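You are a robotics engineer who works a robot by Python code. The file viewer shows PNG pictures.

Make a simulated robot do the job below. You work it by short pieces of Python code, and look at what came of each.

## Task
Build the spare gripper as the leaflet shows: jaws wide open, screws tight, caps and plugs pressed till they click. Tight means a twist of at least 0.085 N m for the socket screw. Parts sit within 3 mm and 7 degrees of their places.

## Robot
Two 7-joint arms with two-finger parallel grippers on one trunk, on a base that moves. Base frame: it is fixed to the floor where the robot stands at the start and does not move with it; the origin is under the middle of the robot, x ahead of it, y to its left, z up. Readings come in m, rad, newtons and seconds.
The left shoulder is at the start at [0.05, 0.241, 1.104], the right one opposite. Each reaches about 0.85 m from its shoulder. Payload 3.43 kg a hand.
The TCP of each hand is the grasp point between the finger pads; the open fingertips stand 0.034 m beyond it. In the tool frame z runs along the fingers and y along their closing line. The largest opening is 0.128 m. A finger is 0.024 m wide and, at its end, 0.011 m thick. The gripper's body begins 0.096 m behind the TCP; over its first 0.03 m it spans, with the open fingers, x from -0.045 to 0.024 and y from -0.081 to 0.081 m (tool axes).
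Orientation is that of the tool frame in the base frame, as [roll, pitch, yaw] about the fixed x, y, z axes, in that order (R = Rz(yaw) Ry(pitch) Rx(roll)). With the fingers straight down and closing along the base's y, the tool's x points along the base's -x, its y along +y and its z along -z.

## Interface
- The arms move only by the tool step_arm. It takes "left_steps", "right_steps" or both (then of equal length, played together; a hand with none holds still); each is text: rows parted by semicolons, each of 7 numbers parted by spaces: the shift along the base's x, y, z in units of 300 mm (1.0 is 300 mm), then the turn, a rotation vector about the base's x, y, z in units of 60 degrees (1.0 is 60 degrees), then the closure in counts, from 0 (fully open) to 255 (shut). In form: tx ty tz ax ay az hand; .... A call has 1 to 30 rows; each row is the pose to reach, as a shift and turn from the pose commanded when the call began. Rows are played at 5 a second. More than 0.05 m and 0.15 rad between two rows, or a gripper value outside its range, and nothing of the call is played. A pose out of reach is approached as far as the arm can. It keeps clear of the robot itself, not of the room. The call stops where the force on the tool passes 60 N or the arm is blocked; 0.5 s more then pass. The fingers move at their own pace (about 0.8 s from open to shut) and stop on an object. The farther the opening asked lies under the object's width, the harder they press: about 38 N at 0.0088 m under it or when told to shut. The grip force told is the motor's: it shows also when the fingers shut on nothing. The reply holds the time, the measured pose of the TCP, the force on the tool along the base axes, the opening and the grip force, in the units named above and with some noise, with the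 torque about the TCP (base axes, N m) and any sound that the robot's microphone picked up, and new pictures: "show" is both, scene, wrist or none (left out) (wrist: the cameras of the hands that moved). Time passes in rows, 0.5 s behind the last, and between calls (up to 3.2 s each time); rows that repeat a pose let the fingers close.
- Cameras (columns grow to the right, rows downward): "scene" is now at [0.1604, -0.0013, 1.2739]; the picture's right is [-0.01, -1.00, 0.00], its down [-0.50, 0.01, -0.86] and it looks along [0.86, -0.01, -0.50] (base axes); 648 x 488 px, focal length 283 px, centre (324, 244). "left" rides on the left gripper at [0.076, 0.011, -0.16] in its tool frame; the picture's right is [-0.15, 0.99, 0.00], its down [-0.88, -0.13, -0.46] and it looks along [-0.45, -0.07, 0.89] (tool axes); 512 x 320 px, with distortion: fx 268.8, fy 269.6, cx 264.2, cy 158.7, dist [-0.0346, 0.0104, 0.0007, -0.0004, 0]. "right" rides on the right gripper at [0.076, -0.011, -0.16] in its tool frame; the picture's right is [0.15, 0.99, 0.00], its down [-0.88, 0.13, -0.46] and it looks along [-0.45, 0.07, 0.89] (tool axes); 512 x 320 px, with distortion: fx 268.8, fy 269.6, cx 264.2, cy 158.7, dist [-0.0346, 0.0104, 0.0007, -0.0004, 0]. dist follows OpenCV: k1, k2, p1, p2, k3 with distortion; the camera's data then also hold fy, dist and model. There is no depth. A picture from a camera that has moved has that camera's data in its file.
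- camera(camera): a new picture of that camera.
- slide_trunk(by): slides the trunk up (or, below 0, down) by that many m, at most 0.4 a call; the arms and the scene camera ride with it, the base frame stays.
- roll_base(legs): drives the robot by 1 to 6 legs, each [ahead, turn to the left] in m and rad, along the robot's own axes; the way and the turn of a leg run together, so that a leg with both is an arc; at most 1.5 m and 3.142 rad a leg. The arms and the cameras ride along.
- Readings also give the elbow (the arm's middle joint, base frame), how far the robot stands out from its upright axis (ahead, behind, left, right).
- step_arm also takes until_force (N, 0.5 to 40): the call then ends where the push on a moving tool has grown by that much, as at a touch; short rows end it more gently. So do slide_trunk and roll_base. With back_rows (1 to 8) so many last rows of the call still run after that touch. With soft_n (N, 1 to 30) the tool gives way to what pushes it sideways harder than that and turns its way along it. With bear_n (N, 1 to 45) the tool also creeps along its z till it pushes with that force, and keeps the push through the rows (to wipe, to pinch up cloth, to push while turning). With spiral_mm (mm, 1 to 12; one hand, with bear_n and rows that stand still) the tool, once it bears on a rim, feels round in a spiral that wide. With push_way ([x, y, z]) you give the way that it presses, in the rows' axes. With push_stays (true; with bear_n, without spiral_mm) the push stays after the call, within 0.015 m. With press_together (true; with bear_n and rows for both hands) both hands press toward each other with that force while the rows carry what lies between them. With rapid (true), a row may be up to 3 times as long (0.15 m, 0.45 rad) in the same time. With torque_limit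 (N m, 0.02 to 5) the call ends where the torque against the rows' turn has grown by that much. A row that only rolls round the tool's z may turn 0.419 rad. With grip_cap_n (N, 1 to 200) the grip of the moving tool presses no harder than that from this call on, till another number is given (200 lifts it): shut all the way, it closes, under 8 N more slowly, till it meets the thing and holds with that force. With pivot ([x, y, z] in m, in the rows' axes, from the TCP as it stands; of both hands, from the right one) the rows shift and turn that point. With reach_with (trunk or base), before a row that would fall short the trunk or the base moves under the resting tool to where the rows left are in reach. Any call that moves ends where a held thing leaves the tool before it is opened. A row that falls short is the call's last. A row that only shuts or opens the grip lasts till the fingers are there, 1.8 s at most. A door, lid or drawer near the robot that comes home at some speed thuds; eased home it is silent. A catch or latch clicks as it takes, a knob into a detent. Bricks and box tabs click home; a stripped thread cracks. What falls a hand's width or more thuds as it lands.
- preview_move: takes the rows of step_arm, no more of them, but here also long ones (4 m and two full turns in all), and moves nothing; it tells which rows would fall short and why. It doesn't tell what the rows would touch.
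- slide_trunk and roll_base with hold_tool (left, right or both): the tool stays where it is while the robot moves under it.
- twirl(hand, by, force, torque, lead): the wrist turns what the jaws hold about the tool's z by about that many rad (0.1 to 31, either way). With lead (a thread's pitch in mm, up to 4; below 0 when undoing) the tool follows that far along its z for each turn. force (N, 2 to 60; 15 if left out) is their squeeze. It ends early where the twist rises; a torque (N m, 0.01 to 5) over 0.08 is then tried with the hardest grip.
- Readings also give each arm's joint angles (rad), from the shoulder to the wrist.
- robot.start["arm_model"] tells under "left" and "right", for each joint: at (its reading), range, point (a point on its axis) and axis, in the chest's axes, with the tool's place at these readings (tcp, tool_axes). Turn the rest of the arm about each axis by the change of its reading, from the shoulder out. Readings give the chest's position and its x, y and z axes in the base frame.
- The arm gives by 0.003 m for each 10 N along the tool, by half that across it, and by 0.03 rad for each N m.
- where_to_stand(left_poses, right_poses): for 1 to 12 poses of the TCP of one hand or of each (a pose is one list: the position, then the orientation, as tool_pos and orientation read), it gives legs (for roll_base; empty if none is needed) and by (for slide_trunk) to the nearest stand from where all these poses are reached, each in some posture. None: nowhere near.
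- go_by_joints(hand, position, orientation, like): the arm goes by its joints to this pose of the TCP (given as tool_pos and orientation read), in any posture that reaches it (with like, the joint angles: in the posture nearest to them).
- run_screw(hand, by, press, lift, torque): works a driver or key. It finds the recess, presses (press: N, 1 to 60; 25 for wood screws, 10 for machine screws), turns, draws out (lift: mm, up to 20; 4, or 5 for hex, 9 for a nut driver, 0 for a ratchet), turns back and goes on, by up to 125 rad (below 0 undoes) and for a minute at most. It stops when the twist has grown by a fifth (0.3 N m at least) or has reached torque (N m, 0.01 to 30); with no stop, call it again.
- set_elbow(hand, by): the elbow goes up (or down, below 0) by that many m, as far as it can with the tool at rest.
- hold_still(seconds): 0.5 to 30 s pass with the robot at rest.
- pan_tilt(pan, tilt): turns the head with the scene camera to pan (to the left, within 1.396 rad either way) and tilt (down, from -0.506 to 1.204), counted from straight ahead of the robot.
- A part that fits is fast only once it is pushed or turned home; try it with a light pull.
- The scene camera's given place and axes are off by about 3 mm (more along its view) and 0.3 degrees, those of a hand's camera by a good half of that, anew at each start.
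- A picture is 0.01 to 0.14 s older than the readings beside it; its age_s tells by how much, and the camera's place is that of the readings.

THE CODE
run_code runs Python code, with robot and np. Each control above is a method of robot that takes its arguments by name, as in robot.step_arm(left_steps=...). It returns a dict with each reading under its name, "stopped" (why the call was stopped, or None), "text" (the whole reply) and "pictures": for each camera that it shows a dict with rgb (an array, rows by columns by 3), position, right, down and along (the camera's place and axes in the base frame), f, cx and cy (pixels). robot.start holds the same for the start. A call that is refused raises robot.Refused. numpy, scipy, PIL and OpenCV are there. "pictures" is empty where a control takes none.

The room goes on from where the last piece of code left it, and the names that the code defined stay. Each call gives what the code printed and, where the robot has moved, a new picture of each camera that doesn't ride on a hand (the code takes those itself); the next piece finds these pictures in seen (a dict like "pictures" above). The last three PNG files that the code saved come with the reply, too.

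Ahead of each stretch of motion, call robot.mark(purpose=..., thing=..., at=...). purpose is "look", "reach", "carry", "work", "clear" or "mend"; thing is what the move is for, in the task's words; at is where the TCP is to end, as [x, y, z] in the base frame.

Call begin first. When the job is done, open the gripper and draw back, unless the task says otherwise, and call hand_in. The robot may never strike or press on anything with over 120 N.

Request:
begin()

```text
The code runs in /workdir/runs/start0.
t: 0.0
left_tool_pos: [0.3871, 0.2096, 1.1451]
left_orientation: [-3.14, -0.001, -3.139]
left_force: [-0.2, -0.3, -0.3]
left_torque: [-0.01, 0.01, 0.05]
left_width: 0.1279
left_grip_force: 0.0
left_joint angles: [2.182, 0.747, -1.466, 1.676, 2.115, -2.011, 1.08]
left_elbow: [0.2435, 0.4355, 1.2429]
right_tool_pos: [0.401, -0.1828, 1.1204]
right_orientation: [3.141, -0.001, 3.14]
right_force: [0.7, -0.4, 0.2]
right_torque: [-0.01, 0.01, 0.0]
right_width: 0.1278
right_grip_force: 0.1
right_joint angles: [2.035, 0.675, -1.353, 1.681, -1.114, 2.011, -1.99]
right_elbow: [0.2738, -0.4189, 1.2217]
trunk travel left (down, up): [-0.275, 0.126]
robot x, y, heading: [0.001, 0.0001, -0.001]
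stands out: [0.446, 0.28, 0.502, 0.487]
chest position: [0.0002, 0.0001, 1.1036]
chest axes: [[1.0, 0.0, 0.0], [0.0, 1.0, 0.0], [0.0, 0.0, 1.0]]
head pan, tilt: [-0.014, 0.525]
at 0 s; pictures: scene
```

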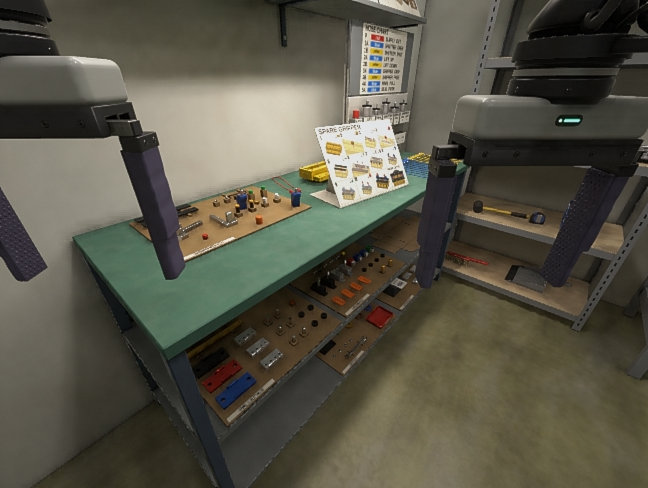

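```python
import numpy as np, cv2, os, json
from PIL import Image
print({k:(v if k not in('pictures','text') else None) for k,v in robot.start.items()})
def save(p,name,scale=1,crop=None):
    im=p['rgb'] if isinstance(p,dict) else p
    if crop: im=im[crop[1]:crop[3],crop[0]:crop[2]]
    if scale!=1: im=cv2.resize(im,None,fx=scale,fy=scale,interpolation=cv2.INTER_CUBIC)
    Image.fromarray(im).save(name)
r=robot.camera(camera='scene'); s0=r['pictures']['scene']
print({k:v for k,v in s0.items() if k!='rgb'})
save(s0,'a.png',4,(110,100,450,290))
r=robot.camera(camera='left'); save(r['pictures']['left'],'l.png',2)
r=robot.camera(camera='right'); save(r['pictures']['right'],'r.png',2)
print(os.getcwd(),os.listdir('.'))
```

```text
{'stopped': None, 'text': None, 't': 0.0, 'left_tool_pos': [0.3871, 0.2096, 1.1451], 'left_orientation': [-3.14, -0.001, -3.139], 'left_force': [-0.2, -0.3, -0.3], 'left_torque': [-0.01, 0.01, 0.05], 'left_width': 0.1279, 'left_grip_force': 0.0, 'left_joint angles': [2.182, 0.747, -1.466, 1.676, 2.115, -2.011, 1.08], 'left_elbow': [0.2435, 0.4355, 1.2429], 'right_tool_pos': [0.401, -0.1828, 1.1204], 'right_orientation': [3.141, -0.001, 3.14], 'right_force': [0.7, -0.4, 0.2], 'right_torque': [-0.01, 0.01, 0.0], 'right_width': 0.1278, 'right_grip_force': 0.1, 'right_joint angles': [2.035, 0.675, -1.353, 1.681, -1.114, 2.011, -1.99], 'right_elbow': [0.2738, -0.4189, 1.2217], 'trunk travel left (down, up)': [-0.275, 0.126], 'robot x, y, heading': [0.001, 0.0001, -0.001], 'stands out': [0.446, 0.28, 0.502, 0.487], 'chest position': [0.0002, 0.0001, 1.1036], 'chest axes': [[1.0, 0.0, 0.0], [0.0, 1.0, 0.0], [0.0, 0.0, 1.0]], 'head pan, tilt': [-0.014, 0.525], 'pictures': None, 'arm_model': {'left': {'at': [2.18219, 0.74648, -1.4666, 1.67569, 2.11516, -2.0101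, 1.08018], 'range': [[-1.15192, 2.96706], [-0.40143, 2.56563], [-2.56563, 2.56563], [0.03491, 2.51327], [-2.86234, 2.86234], [-2.00713, 2.00713], [-3.00197, 3.00197]], 'point': [[0.05, 0.1767, 0.0], [0.05, 0.2411, 0.0], [0.1059, 0.3043, 0.0392], [0.2462, 0.4371, 0.1401], [0.3003, 0.3725, 0.1903], [0.3875, 0.2099, 0.2772], [0.3876, 0.2099, 0.2222]], 'axis': [[0.0, -1.0, 0.0], [-0.5739, 0.0, 0.8189], [-0.6011, -0.6791, -0.4213], [0.6286, -0.0763, -0.7739], [-0.4278, 0.7972, -0.4261], [-0.8812, -0.4728, 0.0001], [-0.0004, 0.0008, 1.0]], 'slides': [False, False, False, False, False, False, False], 'tcp': [0.3876, 0.2097, 0.0412], 'tool_axes': [[-1.0, -0.0019, -0.0004], [-0.0019, 1.0, -0.0008], [0.0004, -0.0008, -1.0]]}, 'right': {'at': [2.03488, 0.67527, -1.3528, 1.68093, -1.11387, 2.00992, -1.98985], 'range': [[-1.15192, 2.96706], [-0.40143, 2.56563], [-2.56563, 2.56563], [0.03491, 2.51327], [-2.86234, 2.86234], [-2.00713, 2.00713], [-3.00197, 3.00197]], 'point': [[0.05, -0.1768, 0.0], [0.05, -0.2412, 0.0], [0.1149, -0.2993, 0.0325], [0.2754, -0.4197, 0.1176], [0.3257, -0.3511, 0.1665], [0.4011, -0.1826, 0.2532], [0.401, -0.1825, 0.1982]], 'axis': [[0.0, -1.0, 0.0], [0.4476, 0.0, -0.8942], [0.698, -0.625, 0.3494], [-0.5579, -0.1689, 0.8125], [0.3695, 0.8262, 0.4254], [-0.913, 0.4079, 0.0008], [-0.0006, 0.0005, -1.0]], 'slides': [False, False, False, False, False, False, False], 'tcp': [0.4009, -0.1825, 0.0172], 'tool_axes': [[-1.0, 0.0012, 0.0006], [0.0012, 1.0, 0.0005], [-0.0006, 0.0005, -1.0]]}}}
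{'position': array([ 0.1604, -0.0013,  1.2739]), 'right': array([-0.0143, -0.9999,  0.    ]), 'down': array([-0.5018,  0.0072, -0.8649]), 'along': array([ 0.8649, -0.0123, -0.5019]), 'f': 283.2, 'cx': 324.0, 'cy': 244.0, 'age_s': 0.028}
/workdir/runs/start0 ['now.json', '.link', 'r.png', '.new', 'a.png', '.mark', '.shown', 'l.png', 'printed.txt', 'pics']
at 0 s; pictures: a.png, l.png, r.png
```

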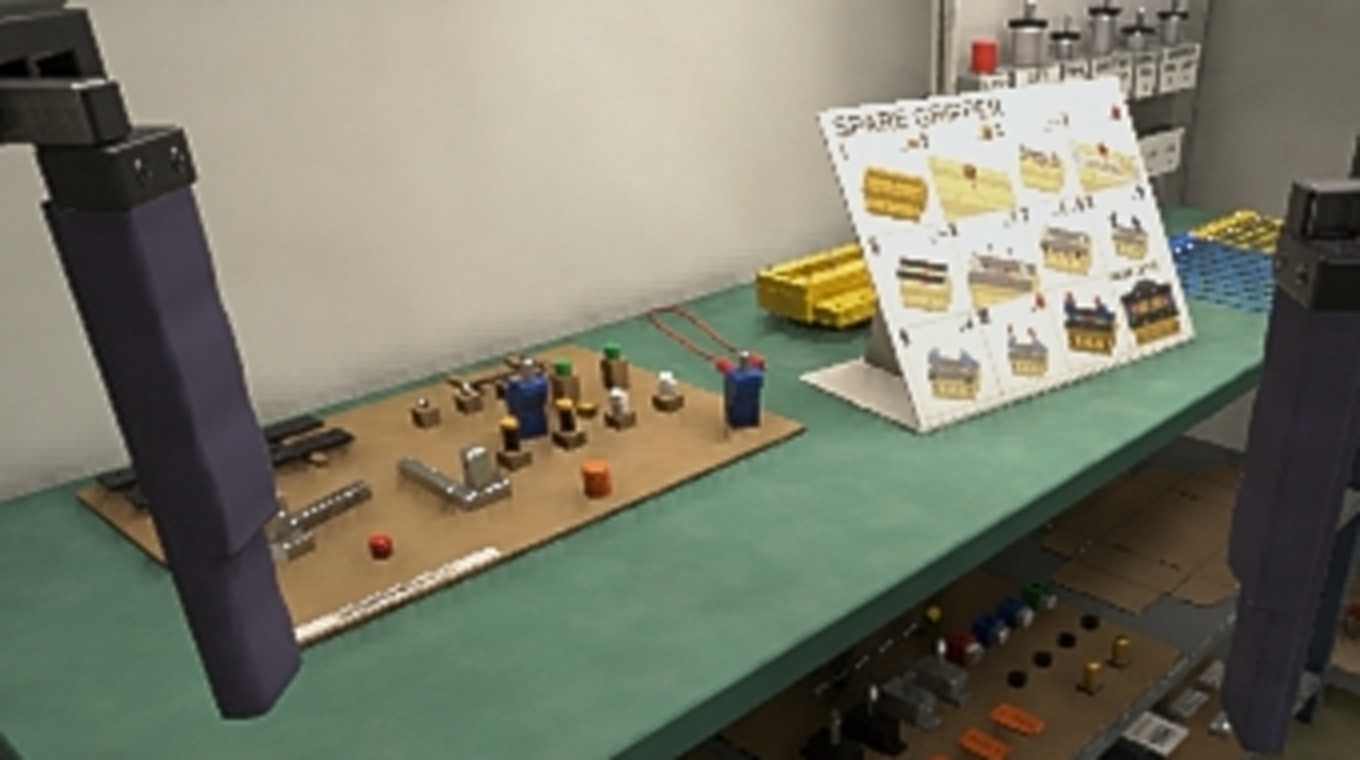

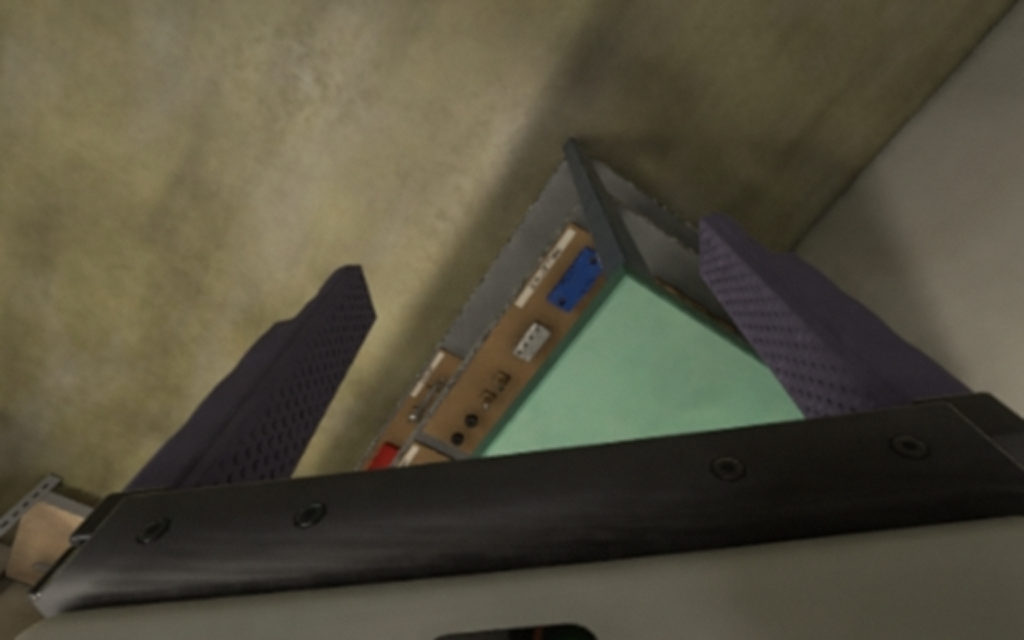

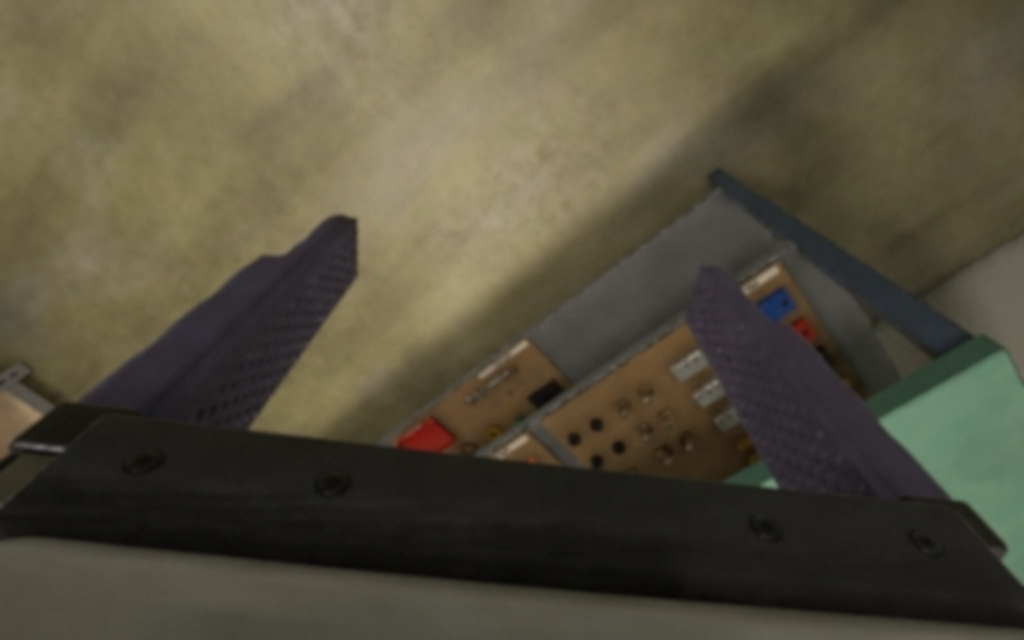

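```python
def ray(p,u,v):
    if 'dist' in p and p['dist'] is not None:
        K=np.array([[p['f'],0,p['cx']],[0,p.get('fy',p['f']),p['cy']],[0,0,1]])
        x,y=cv2.undistortPoints(np.array([[[u,v]]],float),K,np.array(p['dist'],float)).ravel()
    else:
        x=(u-p['cx'])/p['f']; y=(v-p['cy'])/p['f']
    d=np.array(p['along'])+x*np.array(p['right'])+y*np.array(p['down'])
    return np.array(p['position'],float),d/np.linalg.norm(d)
def onz(p,u,v,z):
    o,d=ray(p,u,v); return o+d*(z-o[2])/d[2]
def tri(obs):
    A=np.zeros((3,3));b=np.zeros(3);rs=[]
    for p,u,v in obs:
        o,d=ray(p,u,v);M=np.eye(3)-np.outer(d,d);A+=M;b+=M@o;rs.append((o,d))
    X=np.linalg.solve(A,b)
    return X,[float(np.linalg.norm(np.cross(X-o,d))) for o,d in rs]
def proj(p,X):
    X=np.atleast_2d(np.array(X,float))-np.array(p['position'])
    c=np.stack([X@np.array(p['right']),X@np.array(p['down']),X@np.array(p['along'])],1)
    if 'dist' in p and p['dist'] is not None:
        K=np.array([[p['f'],0,p['cx']],[0,p.get('fy',p['f']),p['cy']],[0,0,1]])
        return cv2.projectPoints(c,np.zeros(3),np.zeros(3),K,np.array(p['dist'],float))[0].reshape(-1,2)
    return np.stack([p['cx']+p['f']*c[:,0]/c[:,2],p['cy']+p['f']*c[:,1]/c[:,2]],1)
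np.set_printoptions(precision=4,suppress=True,linewidth=160)
l0=robot.camera(camera='left')['pictures']['left']; r0=robot.camera(camera='right')['pictures']['right']
print({k:v for k,v in l0.items() if k!='rgb'})
X,e=tri([(s0,165,350),(l0,313,137),(r0,491,169)]);print(X,e)
z=X[2]
for n,uv in dict(nl=(165,350),bl=(73,237),e1=(300,268),e2=(420,197),far=(468,166),b1=(130,224),b2=(184,261),b3=(311,207),b4=(254,186),lf1=(340,208),lf2=(408,185),lfb=(310,194),yel=(318,180)).items(): print(n,onz(s0,*uv,z))
print(os.listdir('pics'), open('now.json').read()[:600])
```

```text
{'position': array([0.31  , 0.2206, 1.3066]), 'right': array([0.1456, 0.9893, 0.0001]), 'down': array([ 0.8798, -0.1295,  0.4574]), 'along': array([ 0.4526, -0.0665, -0.8893]), 'f': 268.8, 'cx': 264.2, 'cy': 158.7, 'fy': 269.6, 'dist': array([-0.0346,  0.0104,  0.0007, -0.0004,  0.    ]), 'model': 'radial', 'age_s': 0.021}
[0.5117 0.282  0.8419] [0.006171037965091258, 0.0029038696509076476, 0.008841797493997206]
nl [0.5188 0.2874 0.8419]
bl [0.9605 0.7842 0.8419]
e1 [0.7789 0.0536 0.8419]
e2 [ 1.2975 -0.4261  0.8419]
far [ 1.7918 -0.8576  0.8419]
b1 [1.0523 0.6574 0.8419]
b2 [0.817  0.375  0.8419]
b3 [1.1946 0.035  0.8419]
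b4 [1.4522 0.3091 0.8419]
lf1 [ 1.183  -0.0781  0.8419]
lf2 [ 1.4564 -0.4181  0.8419]
lfb [1.3408 0.0431 0.8419]
yel [1.5399 0.0089 0.8419]
['001_scene.png', '004_right.png', '004_right.json', '000_scene.png', '000_left.json', '000_left.png', '003_left.json', '002_scene.png', '000_scene.json', '000_right.png', '006_right.json', '002_scene.json', '005_left.json', '006_right.png', '005_left.png', '003_left.png', '001_scene.json', '000_right.json'] {"scene": "pics/001_scene"}
at 0 s; pictures: none, as the robot has not moved
```

```python
from scipy.spatial.transform import Rotation as Rot
for x in (0.55,0.6,0.65,0.7,0.75):
    t=np.array([x,0.22,0.88])-np.array(robot.start['left_tool_pos'])
    try:
        r=robot.preview_move(left_steps=' '.join(str(round(v/0.3,4)) for v in t)+' 0 0 0 0'); print(x,r['text'])
    except Exception as e: print(x,e)
nl=np.array([0.5188,0.2874]);U=np.array([0.7435,-0.6687]);N=np.array([0.6687,0.7435])
def sd(s,d,z): return [*(nl+s*U+d*N),z]
for d in (0.3,0.45,0.6):
    try: print(d,robot.where_to_stand(left_poses=[sd(0.4,d,0.88)+[np.pi,0,np.pi+0.838]])['text'])
    except Exception as e: print(e)
save(s0,'a.png',6,(120,170,330,275))
save(s0,'b.png',8,(295,110,425,215))
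```

```text
0.55 every row is in reach
0.6 every row is in reach
0.65 every row is in reach
0.7 left hand would fall short: row 1 (row 1: the arm is stretched; short by 0.054 m and 0.0 rad; no clear posture reaches the last pose from here; it does with the base 0.1 m ahead and 0.0 to the left; it does with the tool turned by [0.0, -0.524, 0.0] rad about the base axes; with reach_with the robot looks for a place from which the rows are in reach)
0.75 left hand would fall short: row 1 (row 1: the arm is stretched; short by 0.116 m and 0.0 rad; no clear posture reaches the last pose from here; it does with the base 0.2 m ahead and 0.0 to the left; with reach_with the robot looks for a place from which the rows are in reach)
0.3 legs: [[0.0, -0.278], [0.546, 0.0], [0.0, 0.278]]
by: 0.0
0.45 legs: [[0.0, -0.278], [0.546, 0.0], [0.0, -0.246]]
by: 0.0
0.6 legs: [[0.0, 0.983], [0.8112, 0.0], [0.0, -2.553]]
by: 0.0
at 0 s; pictures: scene, a.png, b.png
```

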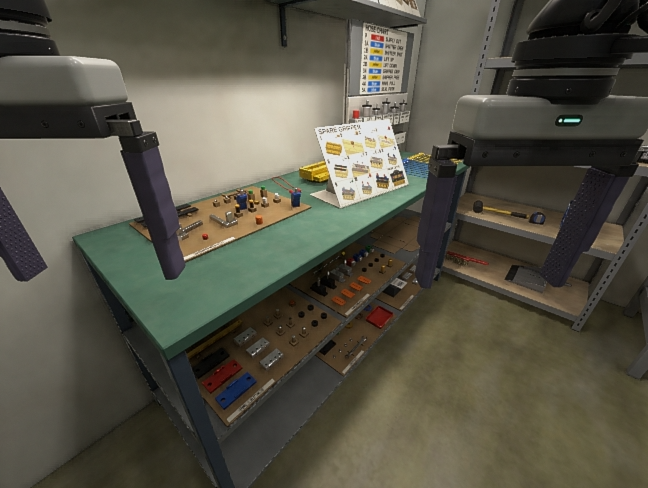

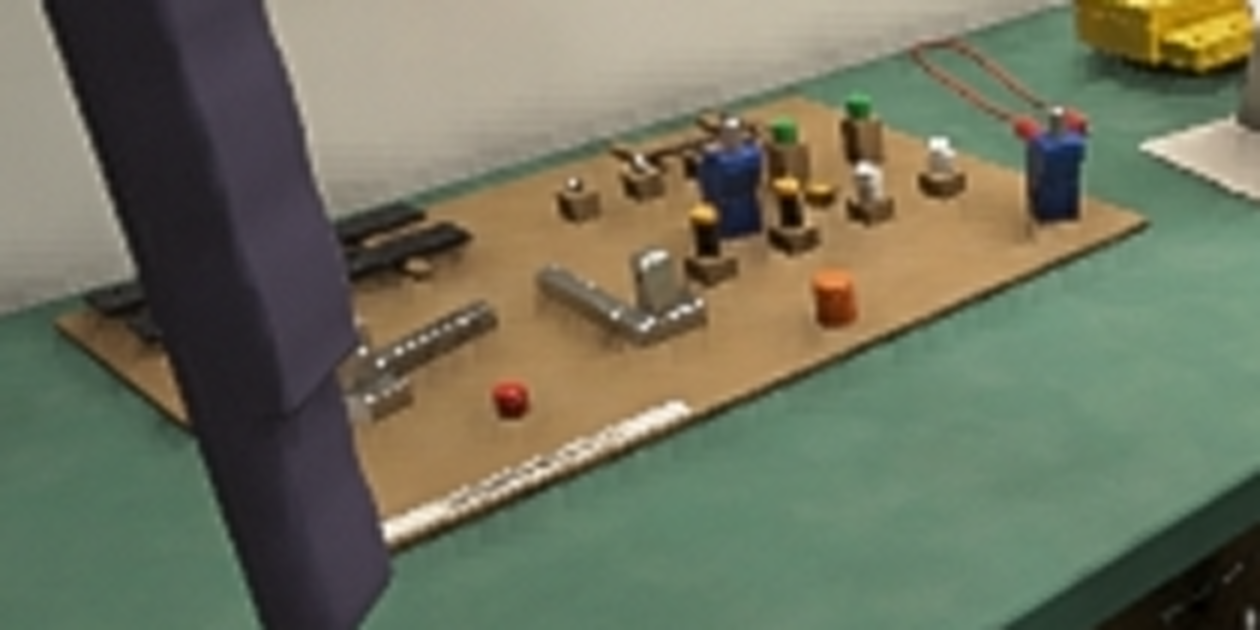

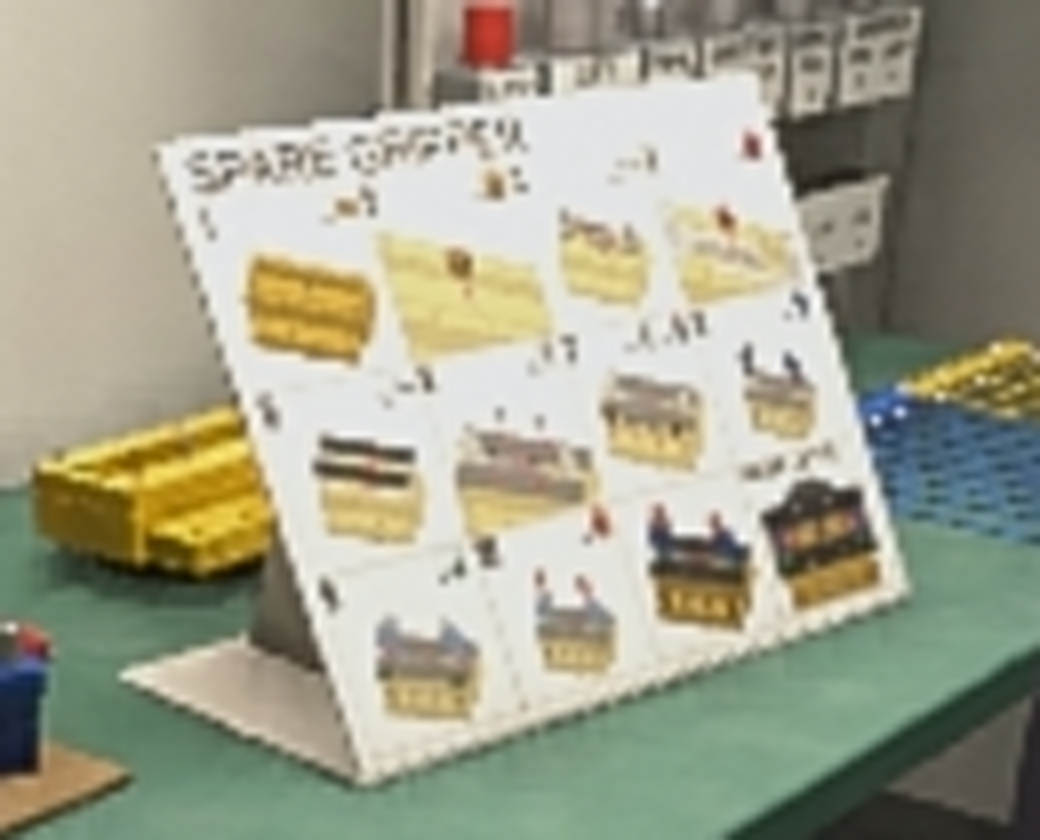

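```python
robot.mark(purpose='reach',thing='bench with the leaflet and the spare gripper parts',at=[0.84,0.03,1.145])
r=robot.roll_base(legs=[[0,-0.49],[0.835,0],[0,1.328]])
print(r['text'])
s1=r['pictures']['scene']
save(s1,'a.png',2)
```

```text
t: 9.4
left_tool_pos: [0.8489, 0.0316, 1.1435]
left_orientation: [3.142, 0.001, -2.309]
left_force: [0.3, 0.2, -0.4]
left_torque: [-0.03, 0.01, 0.0]
left_width: 0.1279
left_grip_force: 0.1
left_joint angles: [2.18, 0.747, -1.464, 1.677, 2.114, -2.011, 1.08]
left_elbow: [0.5837, 0.0789, 1.2409]
right_tool_pos: [1.148, -0.2232, 1.1208]
right_orientation: [-3.141, 0.002, -2.311]
right_force: [-1.0, -0.2, 0.1]
right_torque: [-0.01, 0.0, 0.0]
right_width: 0.1278
right_grip_force: 0.1
right_joint angles: [2.033, 0.675, -1.351, 1.682, -1.115, 2.011, -1.988]
right_elbow: [1.236, -0.4733, 1.2215]
trunk travel left (down, up): [-0.275, 0.126]
robot x, y, heading: [0.7436, -0.3959, 0.828]
stands out: [0.446, 0.28, 0.502, 0.487]
chest position: [0.7432, -0.3973, 1.1031]
chest axes: [[0.6743, 0.7385, 0.0], [-0.7385, 0.6743, -0.0001], [0.0, 0.0001, 1.0]]
head pan, tilt: [-0.014, 0.525]
at 9 s; pictures: scene, a.png
```

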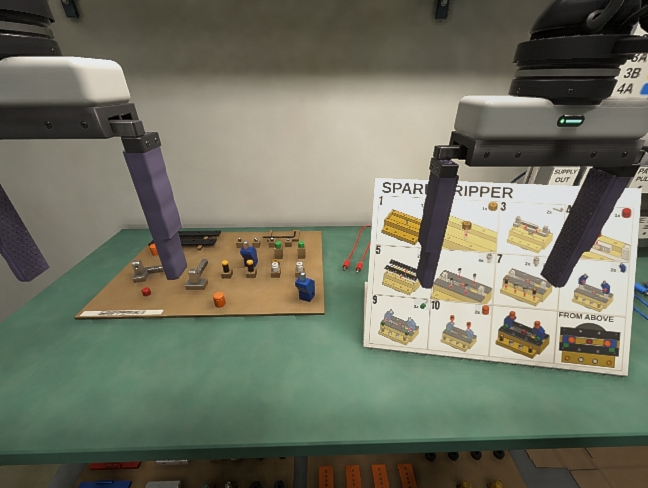

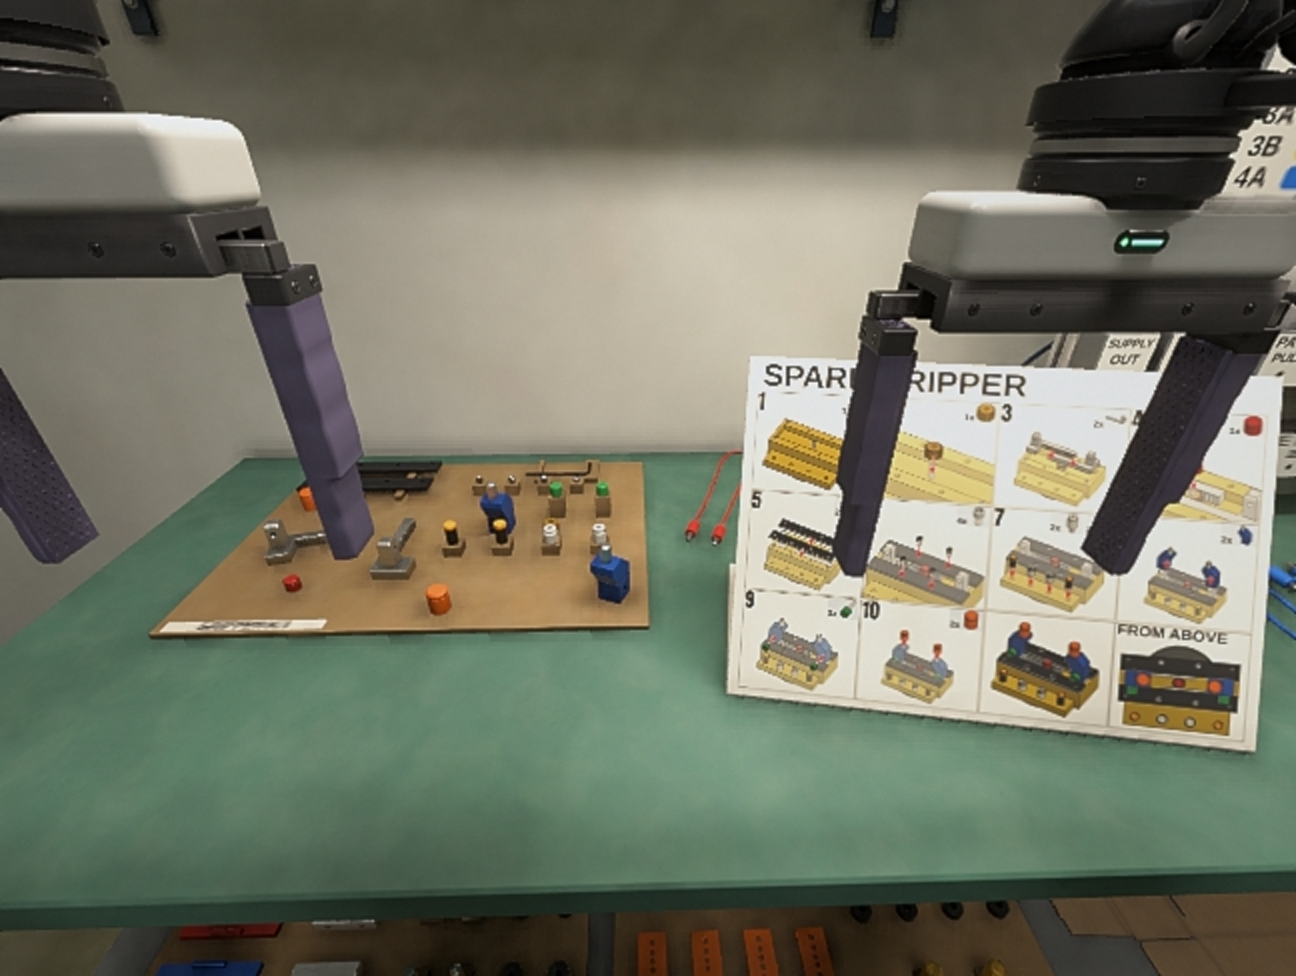

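```python
def snap(cam,n=6):
    ps=[robot.camera(camera=cam)['pictures'][cam] for _ in range(n)]
    p=dict(ps[-1]); p['rgb']=np.clip(np.mean([q['rgb'].astype(float) for q in ps],0)+.5,0,255).astype(np.uint8)
    for k in('position','right','down','along'): p[k]=np.mean([q[k] for q in ps],0)
    return p
s1=snap('scene');l1=snap('left');r1=snap('right')
save(s1,'a.png',5,(355,170,648,385))
save(s1,'b.png',6,(70,220,335,325))
Image.fromarray(cv2.resize(np.vstack([l1['rgb'],r1['rgb']]),None,fx=2,fy=2,interpolation=cv2.INTER_CUBIC)).save('c.png')
print(robot.camera(camera='scene')['text'])
```

```text
taken
at 9 s; pictures: a.png, b.png, c.png
```

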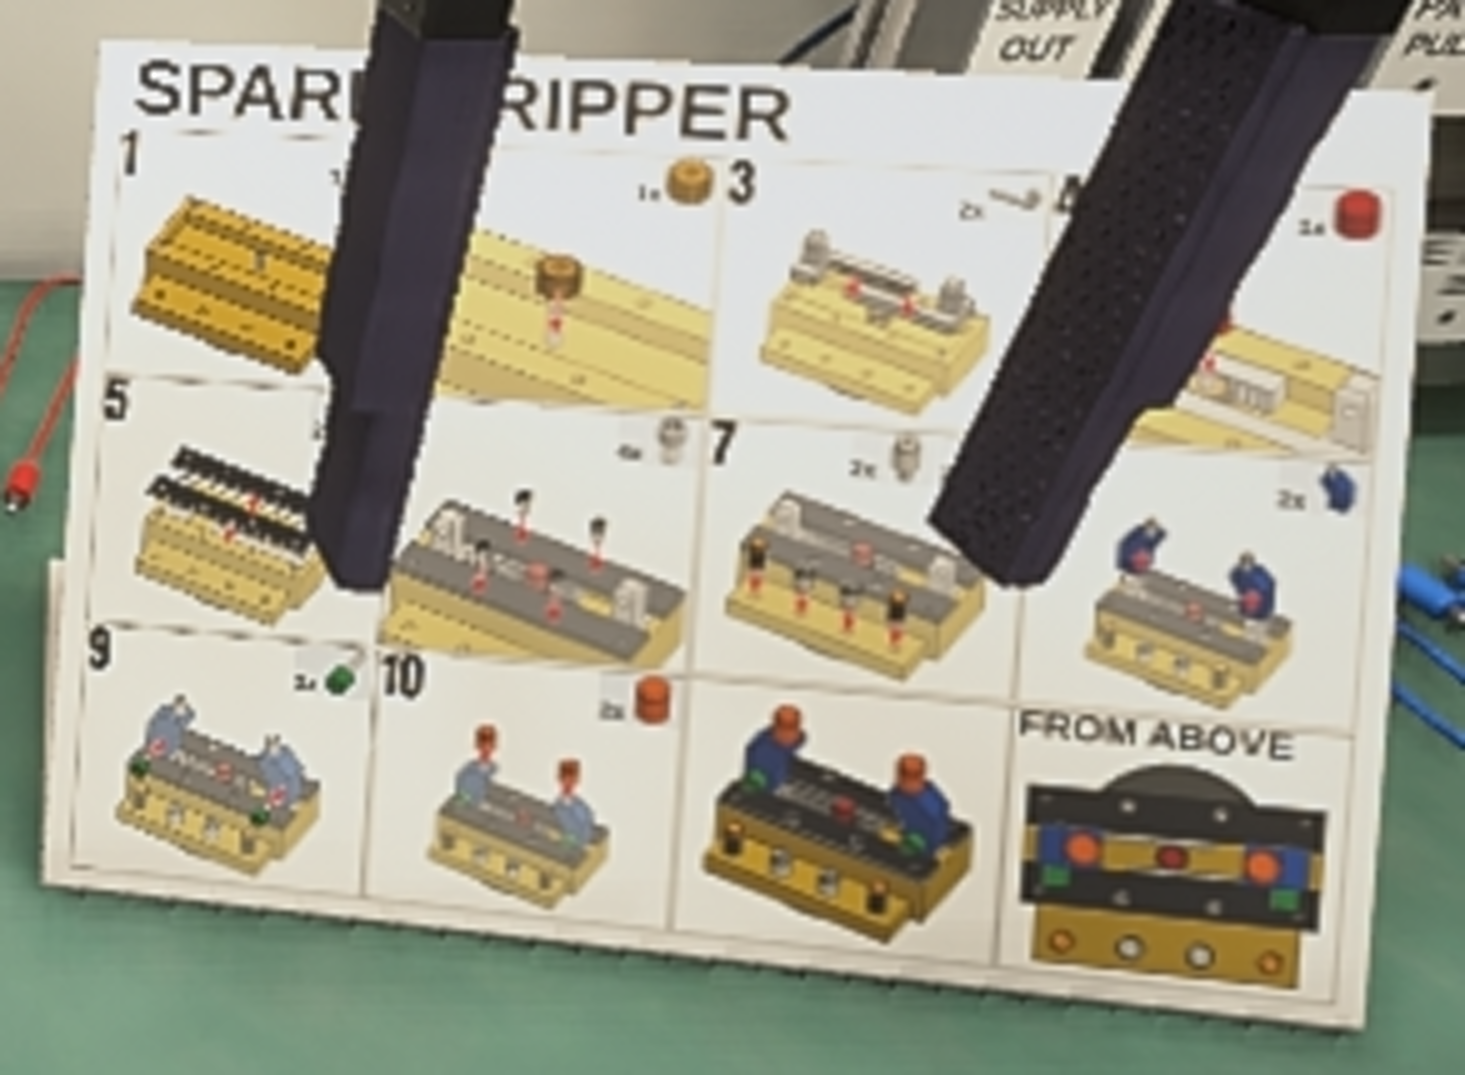

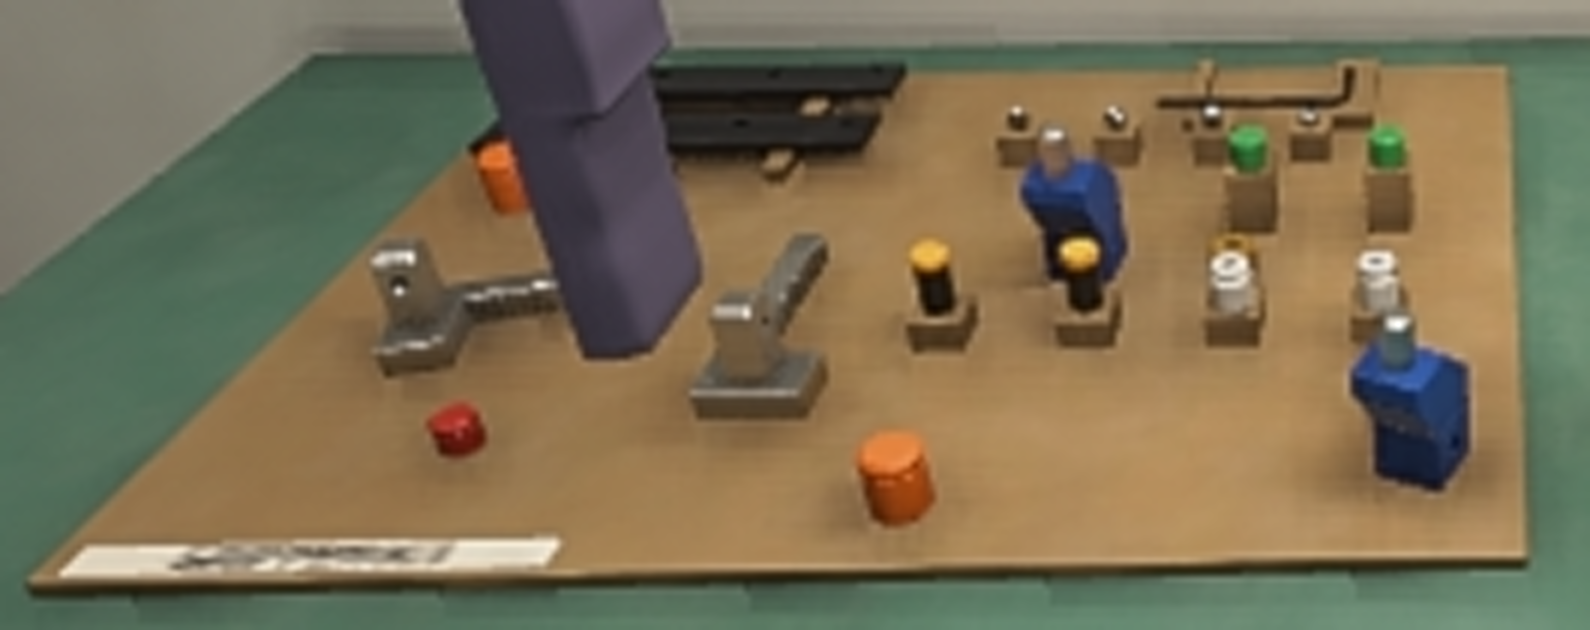

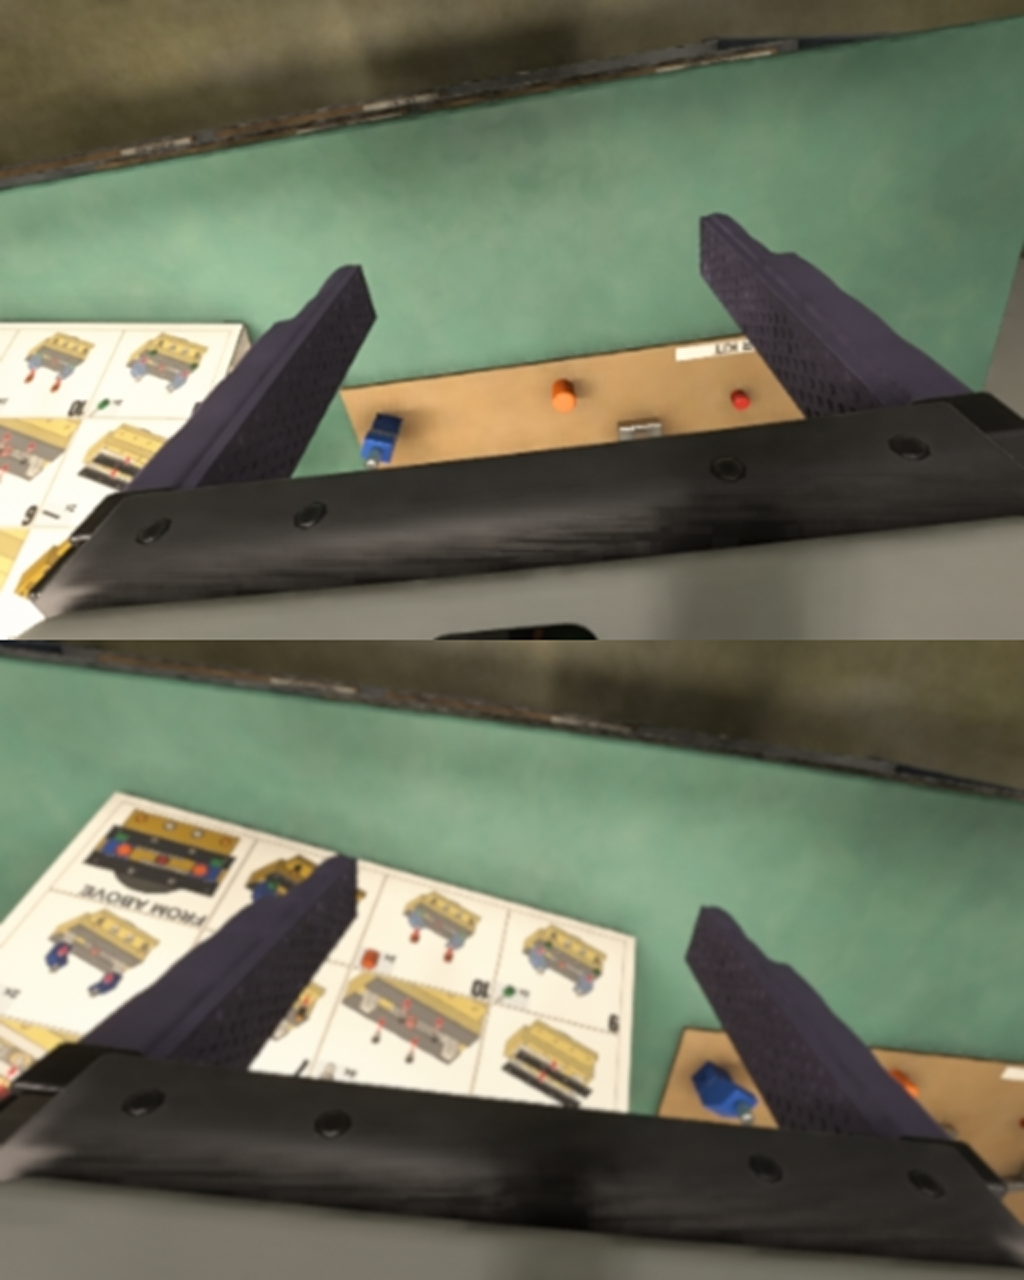

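```python
save(s0,'a.png',6,(270,110,430,220))
def Z(x,y,sc,x0,y0): return ((x+.5)/sc-.5+x0,(y+.5)/sc-.5+y0)
obs={
'board_fr':[(s0,*Z(1147,218,6,120,170)),(s1,*Z(1527,557,6,70,220)),(l1,*Z(340,389,2,0,0)),(r1,*Z(684,1027-640,2,0,0))],
'board_br':[(s0,*Z(805,97,6,120,170)),(s1,*Z(1507,67,6,70,220))],
'red':[(s0,*Z(511,399,6,120,170)),(s1,*Z(456,430,6,70,220)),(l1,*Z(740,399,2,0,0))],
'orange':[(s0,*Z(834,297,6,120,170)),(s1,*Z(896,477,6,70,220)),(l1,*Z(564,395,2,0,0))],
'lf_bl':[(s0,*Z(365,783,8,295,110)),(s1,*Z(42,882,5,355,170)),(l1,*Z(241,324,2,0,0)),(r1,*Z(636,938-640,2,0,0))],
'lf_br':[(s0,*Z(912,598,8,295,110)),(s1,*Z(1363,1025,5,355,170)),(r1,*Z(116,792-640,2,0,0))],
'lf_tl':[(s0,*Z(155,145,8,295,110)),(s1,*Z(102,40,5,355,170))],
'lf_tr':[(s0,*Z(752,72,8,295,110)),(s1,*Z(1433,92,5,355,170))],
'bench_bl':[(s0,73,237),(s1,*Z(312,56,6,70,220))],
}
for k,o in obs.items():
    X,e=tri(o); print(k,X,np.round(e,4),'sd',np.round([(X[:2]-nl)@U,(X[:2]-nl)@N],3))
```

```text
board_fr [1.1444 0.0316 0.8654] [0.0029 0.0006 0.001  0.0026] sd [0.636 0.228]
board_br [1.3755 0.2922 0.8701] [0.0014 0.0014] sd [0.634 0.576]
red [0.8983 0.3393 0.8751] [0.0004 0.0008 0.0009] sd [0.247 0.292]
orange [1.0015 0.1995 0.8805] [0.0008 0.0009 0.0009] sd [0.418 0.257]
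lf_bl [ 1.1377 -0.0765  0.8649] [0.0019 0.0008 0.0023 0.0007] sd [0.704 0.143]
lf_br [ 1.408  -0.4051  0.8615] [0.0005 0.0018 0.0023] sd [1.124 0.08 ]
lf_tl [1.2568 0.0194 1.1236] [0.0002 0.0002] sd [0.728 0.294]
lf_tr [ 1.5239 -0.3079  1.1239] [0.0006 0.0006] sd [1.145 0.23 ]
bench_bl [0.9337 0.7581 0.8576] [0.0012 0.0012] sd [-0.006  0.627]
at 9 s; pictures: a.png
```

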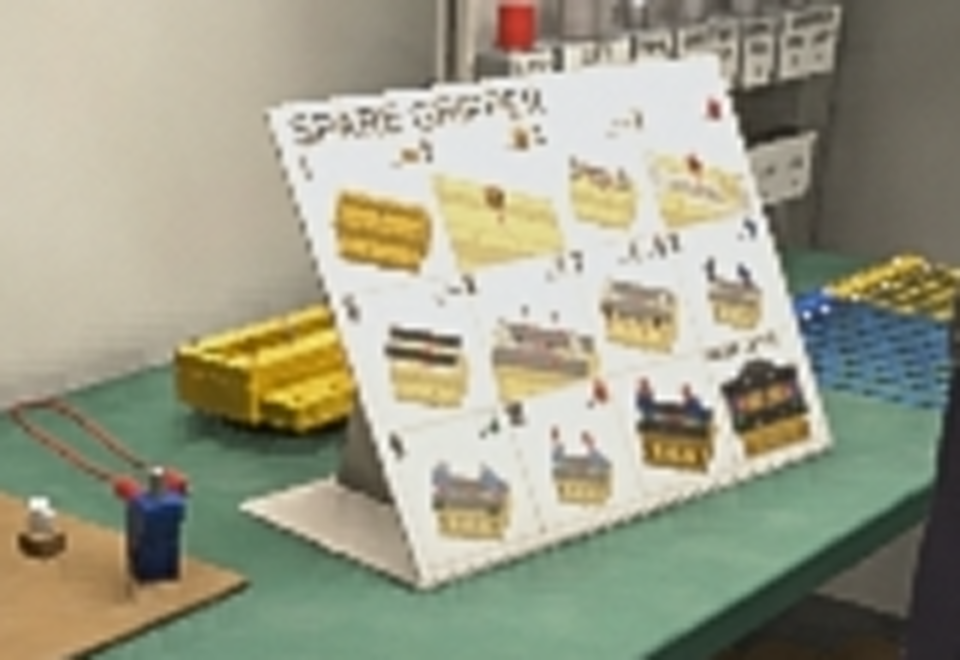

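```python
ZT=0.861
E=[onz(s1,*Z(x,y,2,0,0),ZT) for x,y in [(0,911),(648,891),(1295,871)]]
E+=[onz(l1,*Z(x,y,2,0,0),ZT) for x,y in [(0,189),(500,101),(1000,19)]]
E+=[onz(r1,*Z(x,y-640,2,0,0),ZT) for x,y in [(0,660),(500,722),(1020,799)]]
E+=[onz(s0,420,197,ZT),onz(s0,300,268,ZT),onz(s0,165,350,ZT)]
E=np.array(E)
print(np.c_[(E[:,:2]-nl)@U,(E[:,:2]-nl)@N])
c=np.polyfit((E[:,:2]-nl)@U,(E[:,:2]-nl)@N,1);print(c)
```

```text
[[ 0.2184 -0.0126]
 [ 0.6304 -0.0102]
 [ 1.0649 -0.0076]
 [ 0.8638 -0.0096]
 [ 0.4327 -0.01  ]
 [ 0.0571 -0.0128]
 [ 1.1895 -0.0042]
 [ 0.8379 -0.0097]
 [ 0.4305 -0.0144]
 [ 1.0062 -0.0294]
 [ 0.3311 -0.02  ]
 [-0.0032 -0.02  ]]
[ 0.0047 -0.0161]
at 9 s; pictures: none, as the robot has not moved
```

```python
HB=0.838+0.006   # heading that faces the bench
U=np.array([np.sin(HB),-np.cos(HB)]);N=np.array([np.cos(HB),np.sin(HB)])
O=np.array([0.5188,0.2874])-0.014*N
RB=np.array([[U[0],N[0],0],[U[1],N[1],0],[0,0,1]]); OB=np.array([*O,0])
def W(p): return OB+np.asarray(p,float)@RB.T      # bench -> base frame
def B(p): return (np.asarray(p,float)-OB)@RB      # base -> bench
def ortho(p,z,s0_,s1_,d0,d1,res=0.0005,grid=0.05):
    ss=np.arange(s0_,s1_,res);dd=np.arange(d1,d0,-res)
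    S,D=np.meshgrid(ss,dd);P=W(np.stack([S.ravel(),D.ravel(),np.full(S.size,z)],1))
    X=P-np.array(p['position']);c=np.stack([X@p['right'],X@p['down'],X@p['along']],1)
    x=c[:,0]/c[:,2];y=c[:,1]/c[:,2]
    if 'dist' in p:
        k1,k2,p1,p2,k3=p['dist'];r2=x*x+y*y;f=1+k1*r2+k2*r2*r2
        x,y=x*f+2*p1*x*y+p2*(r2+2*x*x),y*f+p1*(r2+2*y*y)+2*p2*x*y
    u=(p['cx']+p['f']*x).reshape(S.shape).astype(np.float32);v=(p['cy']+p.get('fy',p['f'])*y).reshape(S.shape).astype(np.float32)
    u[c[:,2].reshape(S.shape)<=0]=-99
    im=cv2.remap(p['rgb'],u,v,cv2.INTER_CUBIC)
    if grid:
        for s in np.arange(np.ceil(s0_/grid)*grid,s1_,grid):
            i=int(round((s-s0_)/res));cv2.line(im,(i,0),(i,8),(255,0,0),1);cv2.putText(im,'%.3f'%s if grid<0.01 else '%.2f'%s,(i+2,20),0,0.4,(255,0,0),1)
            for d in np.arange(np.ceil(d0/grid)*grid,d1,grid):
                j=int(round((d1-d)/res));cv2.drawMarker(im,(i,j),(0,255,255),cv2.MARKER_CROSS,5,1)
        for d in np.arange(np.ceil(d0/grid)*grid,d1,grid):
            j=int(round((d1-d)/res));cv2.putText(im,'%.3f'%d if grid<0.01 else '%.2f'%d,(2,j-2),0,0.4,(255,0,0),1)
    return im
save(ortho(s1,0.866,0.1,0.8,0.15,0.7),'a.png')
save(ortho(s0,0.866,0.1,1.3,0.05,0.75,0.001),'b.png')
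print(B([0.7436,-0.3959,0]))
for n,uv,z in [('hs_backleft_bot',(178,400),0.873),('hs_frontleft_bot',(252,426),0.873),('ledge_fl_bot',(297,434),0.873),('top_bl',(177,350),0.915),('top_fl',(252,375),0.915)]:
    print(n,B(onz(s0,*Z(*uv,6,270,110),z)))
print('leaflet foot',B(onz(s0,*Z(242,508,6,270,110),ZT)))
for k in ('lf_bl','lf_br','lf_tl','lf_tr'): print(k,B(tri(obs[k])[0]))
```

```text
[ 0.622  -0.3473  0.    ]
hs_backleft_bot [0.8593 0.5252 0.873 ]
hs_frontleft_bot [0.8487 0.4344 0.873 ]
ledge_fl_bot [0.8565 0.3953 0.873 ]
top_bl [0.8548 0.5191 0.915 ]
top_fl [0.8424 0.4273 0.915 ]
leaflet foot [0.7366 0.3397 0.861 ]
lf_bl [0.7044 0.1533 0.8649]
lf_br [1.1246 0.0873 0.8615]
lf_tl [0.7296 0.3041 1.1236]
lf_tr [1.1467 0.237  1.1239]
at 9 s; pictures: a.png, b.png
```

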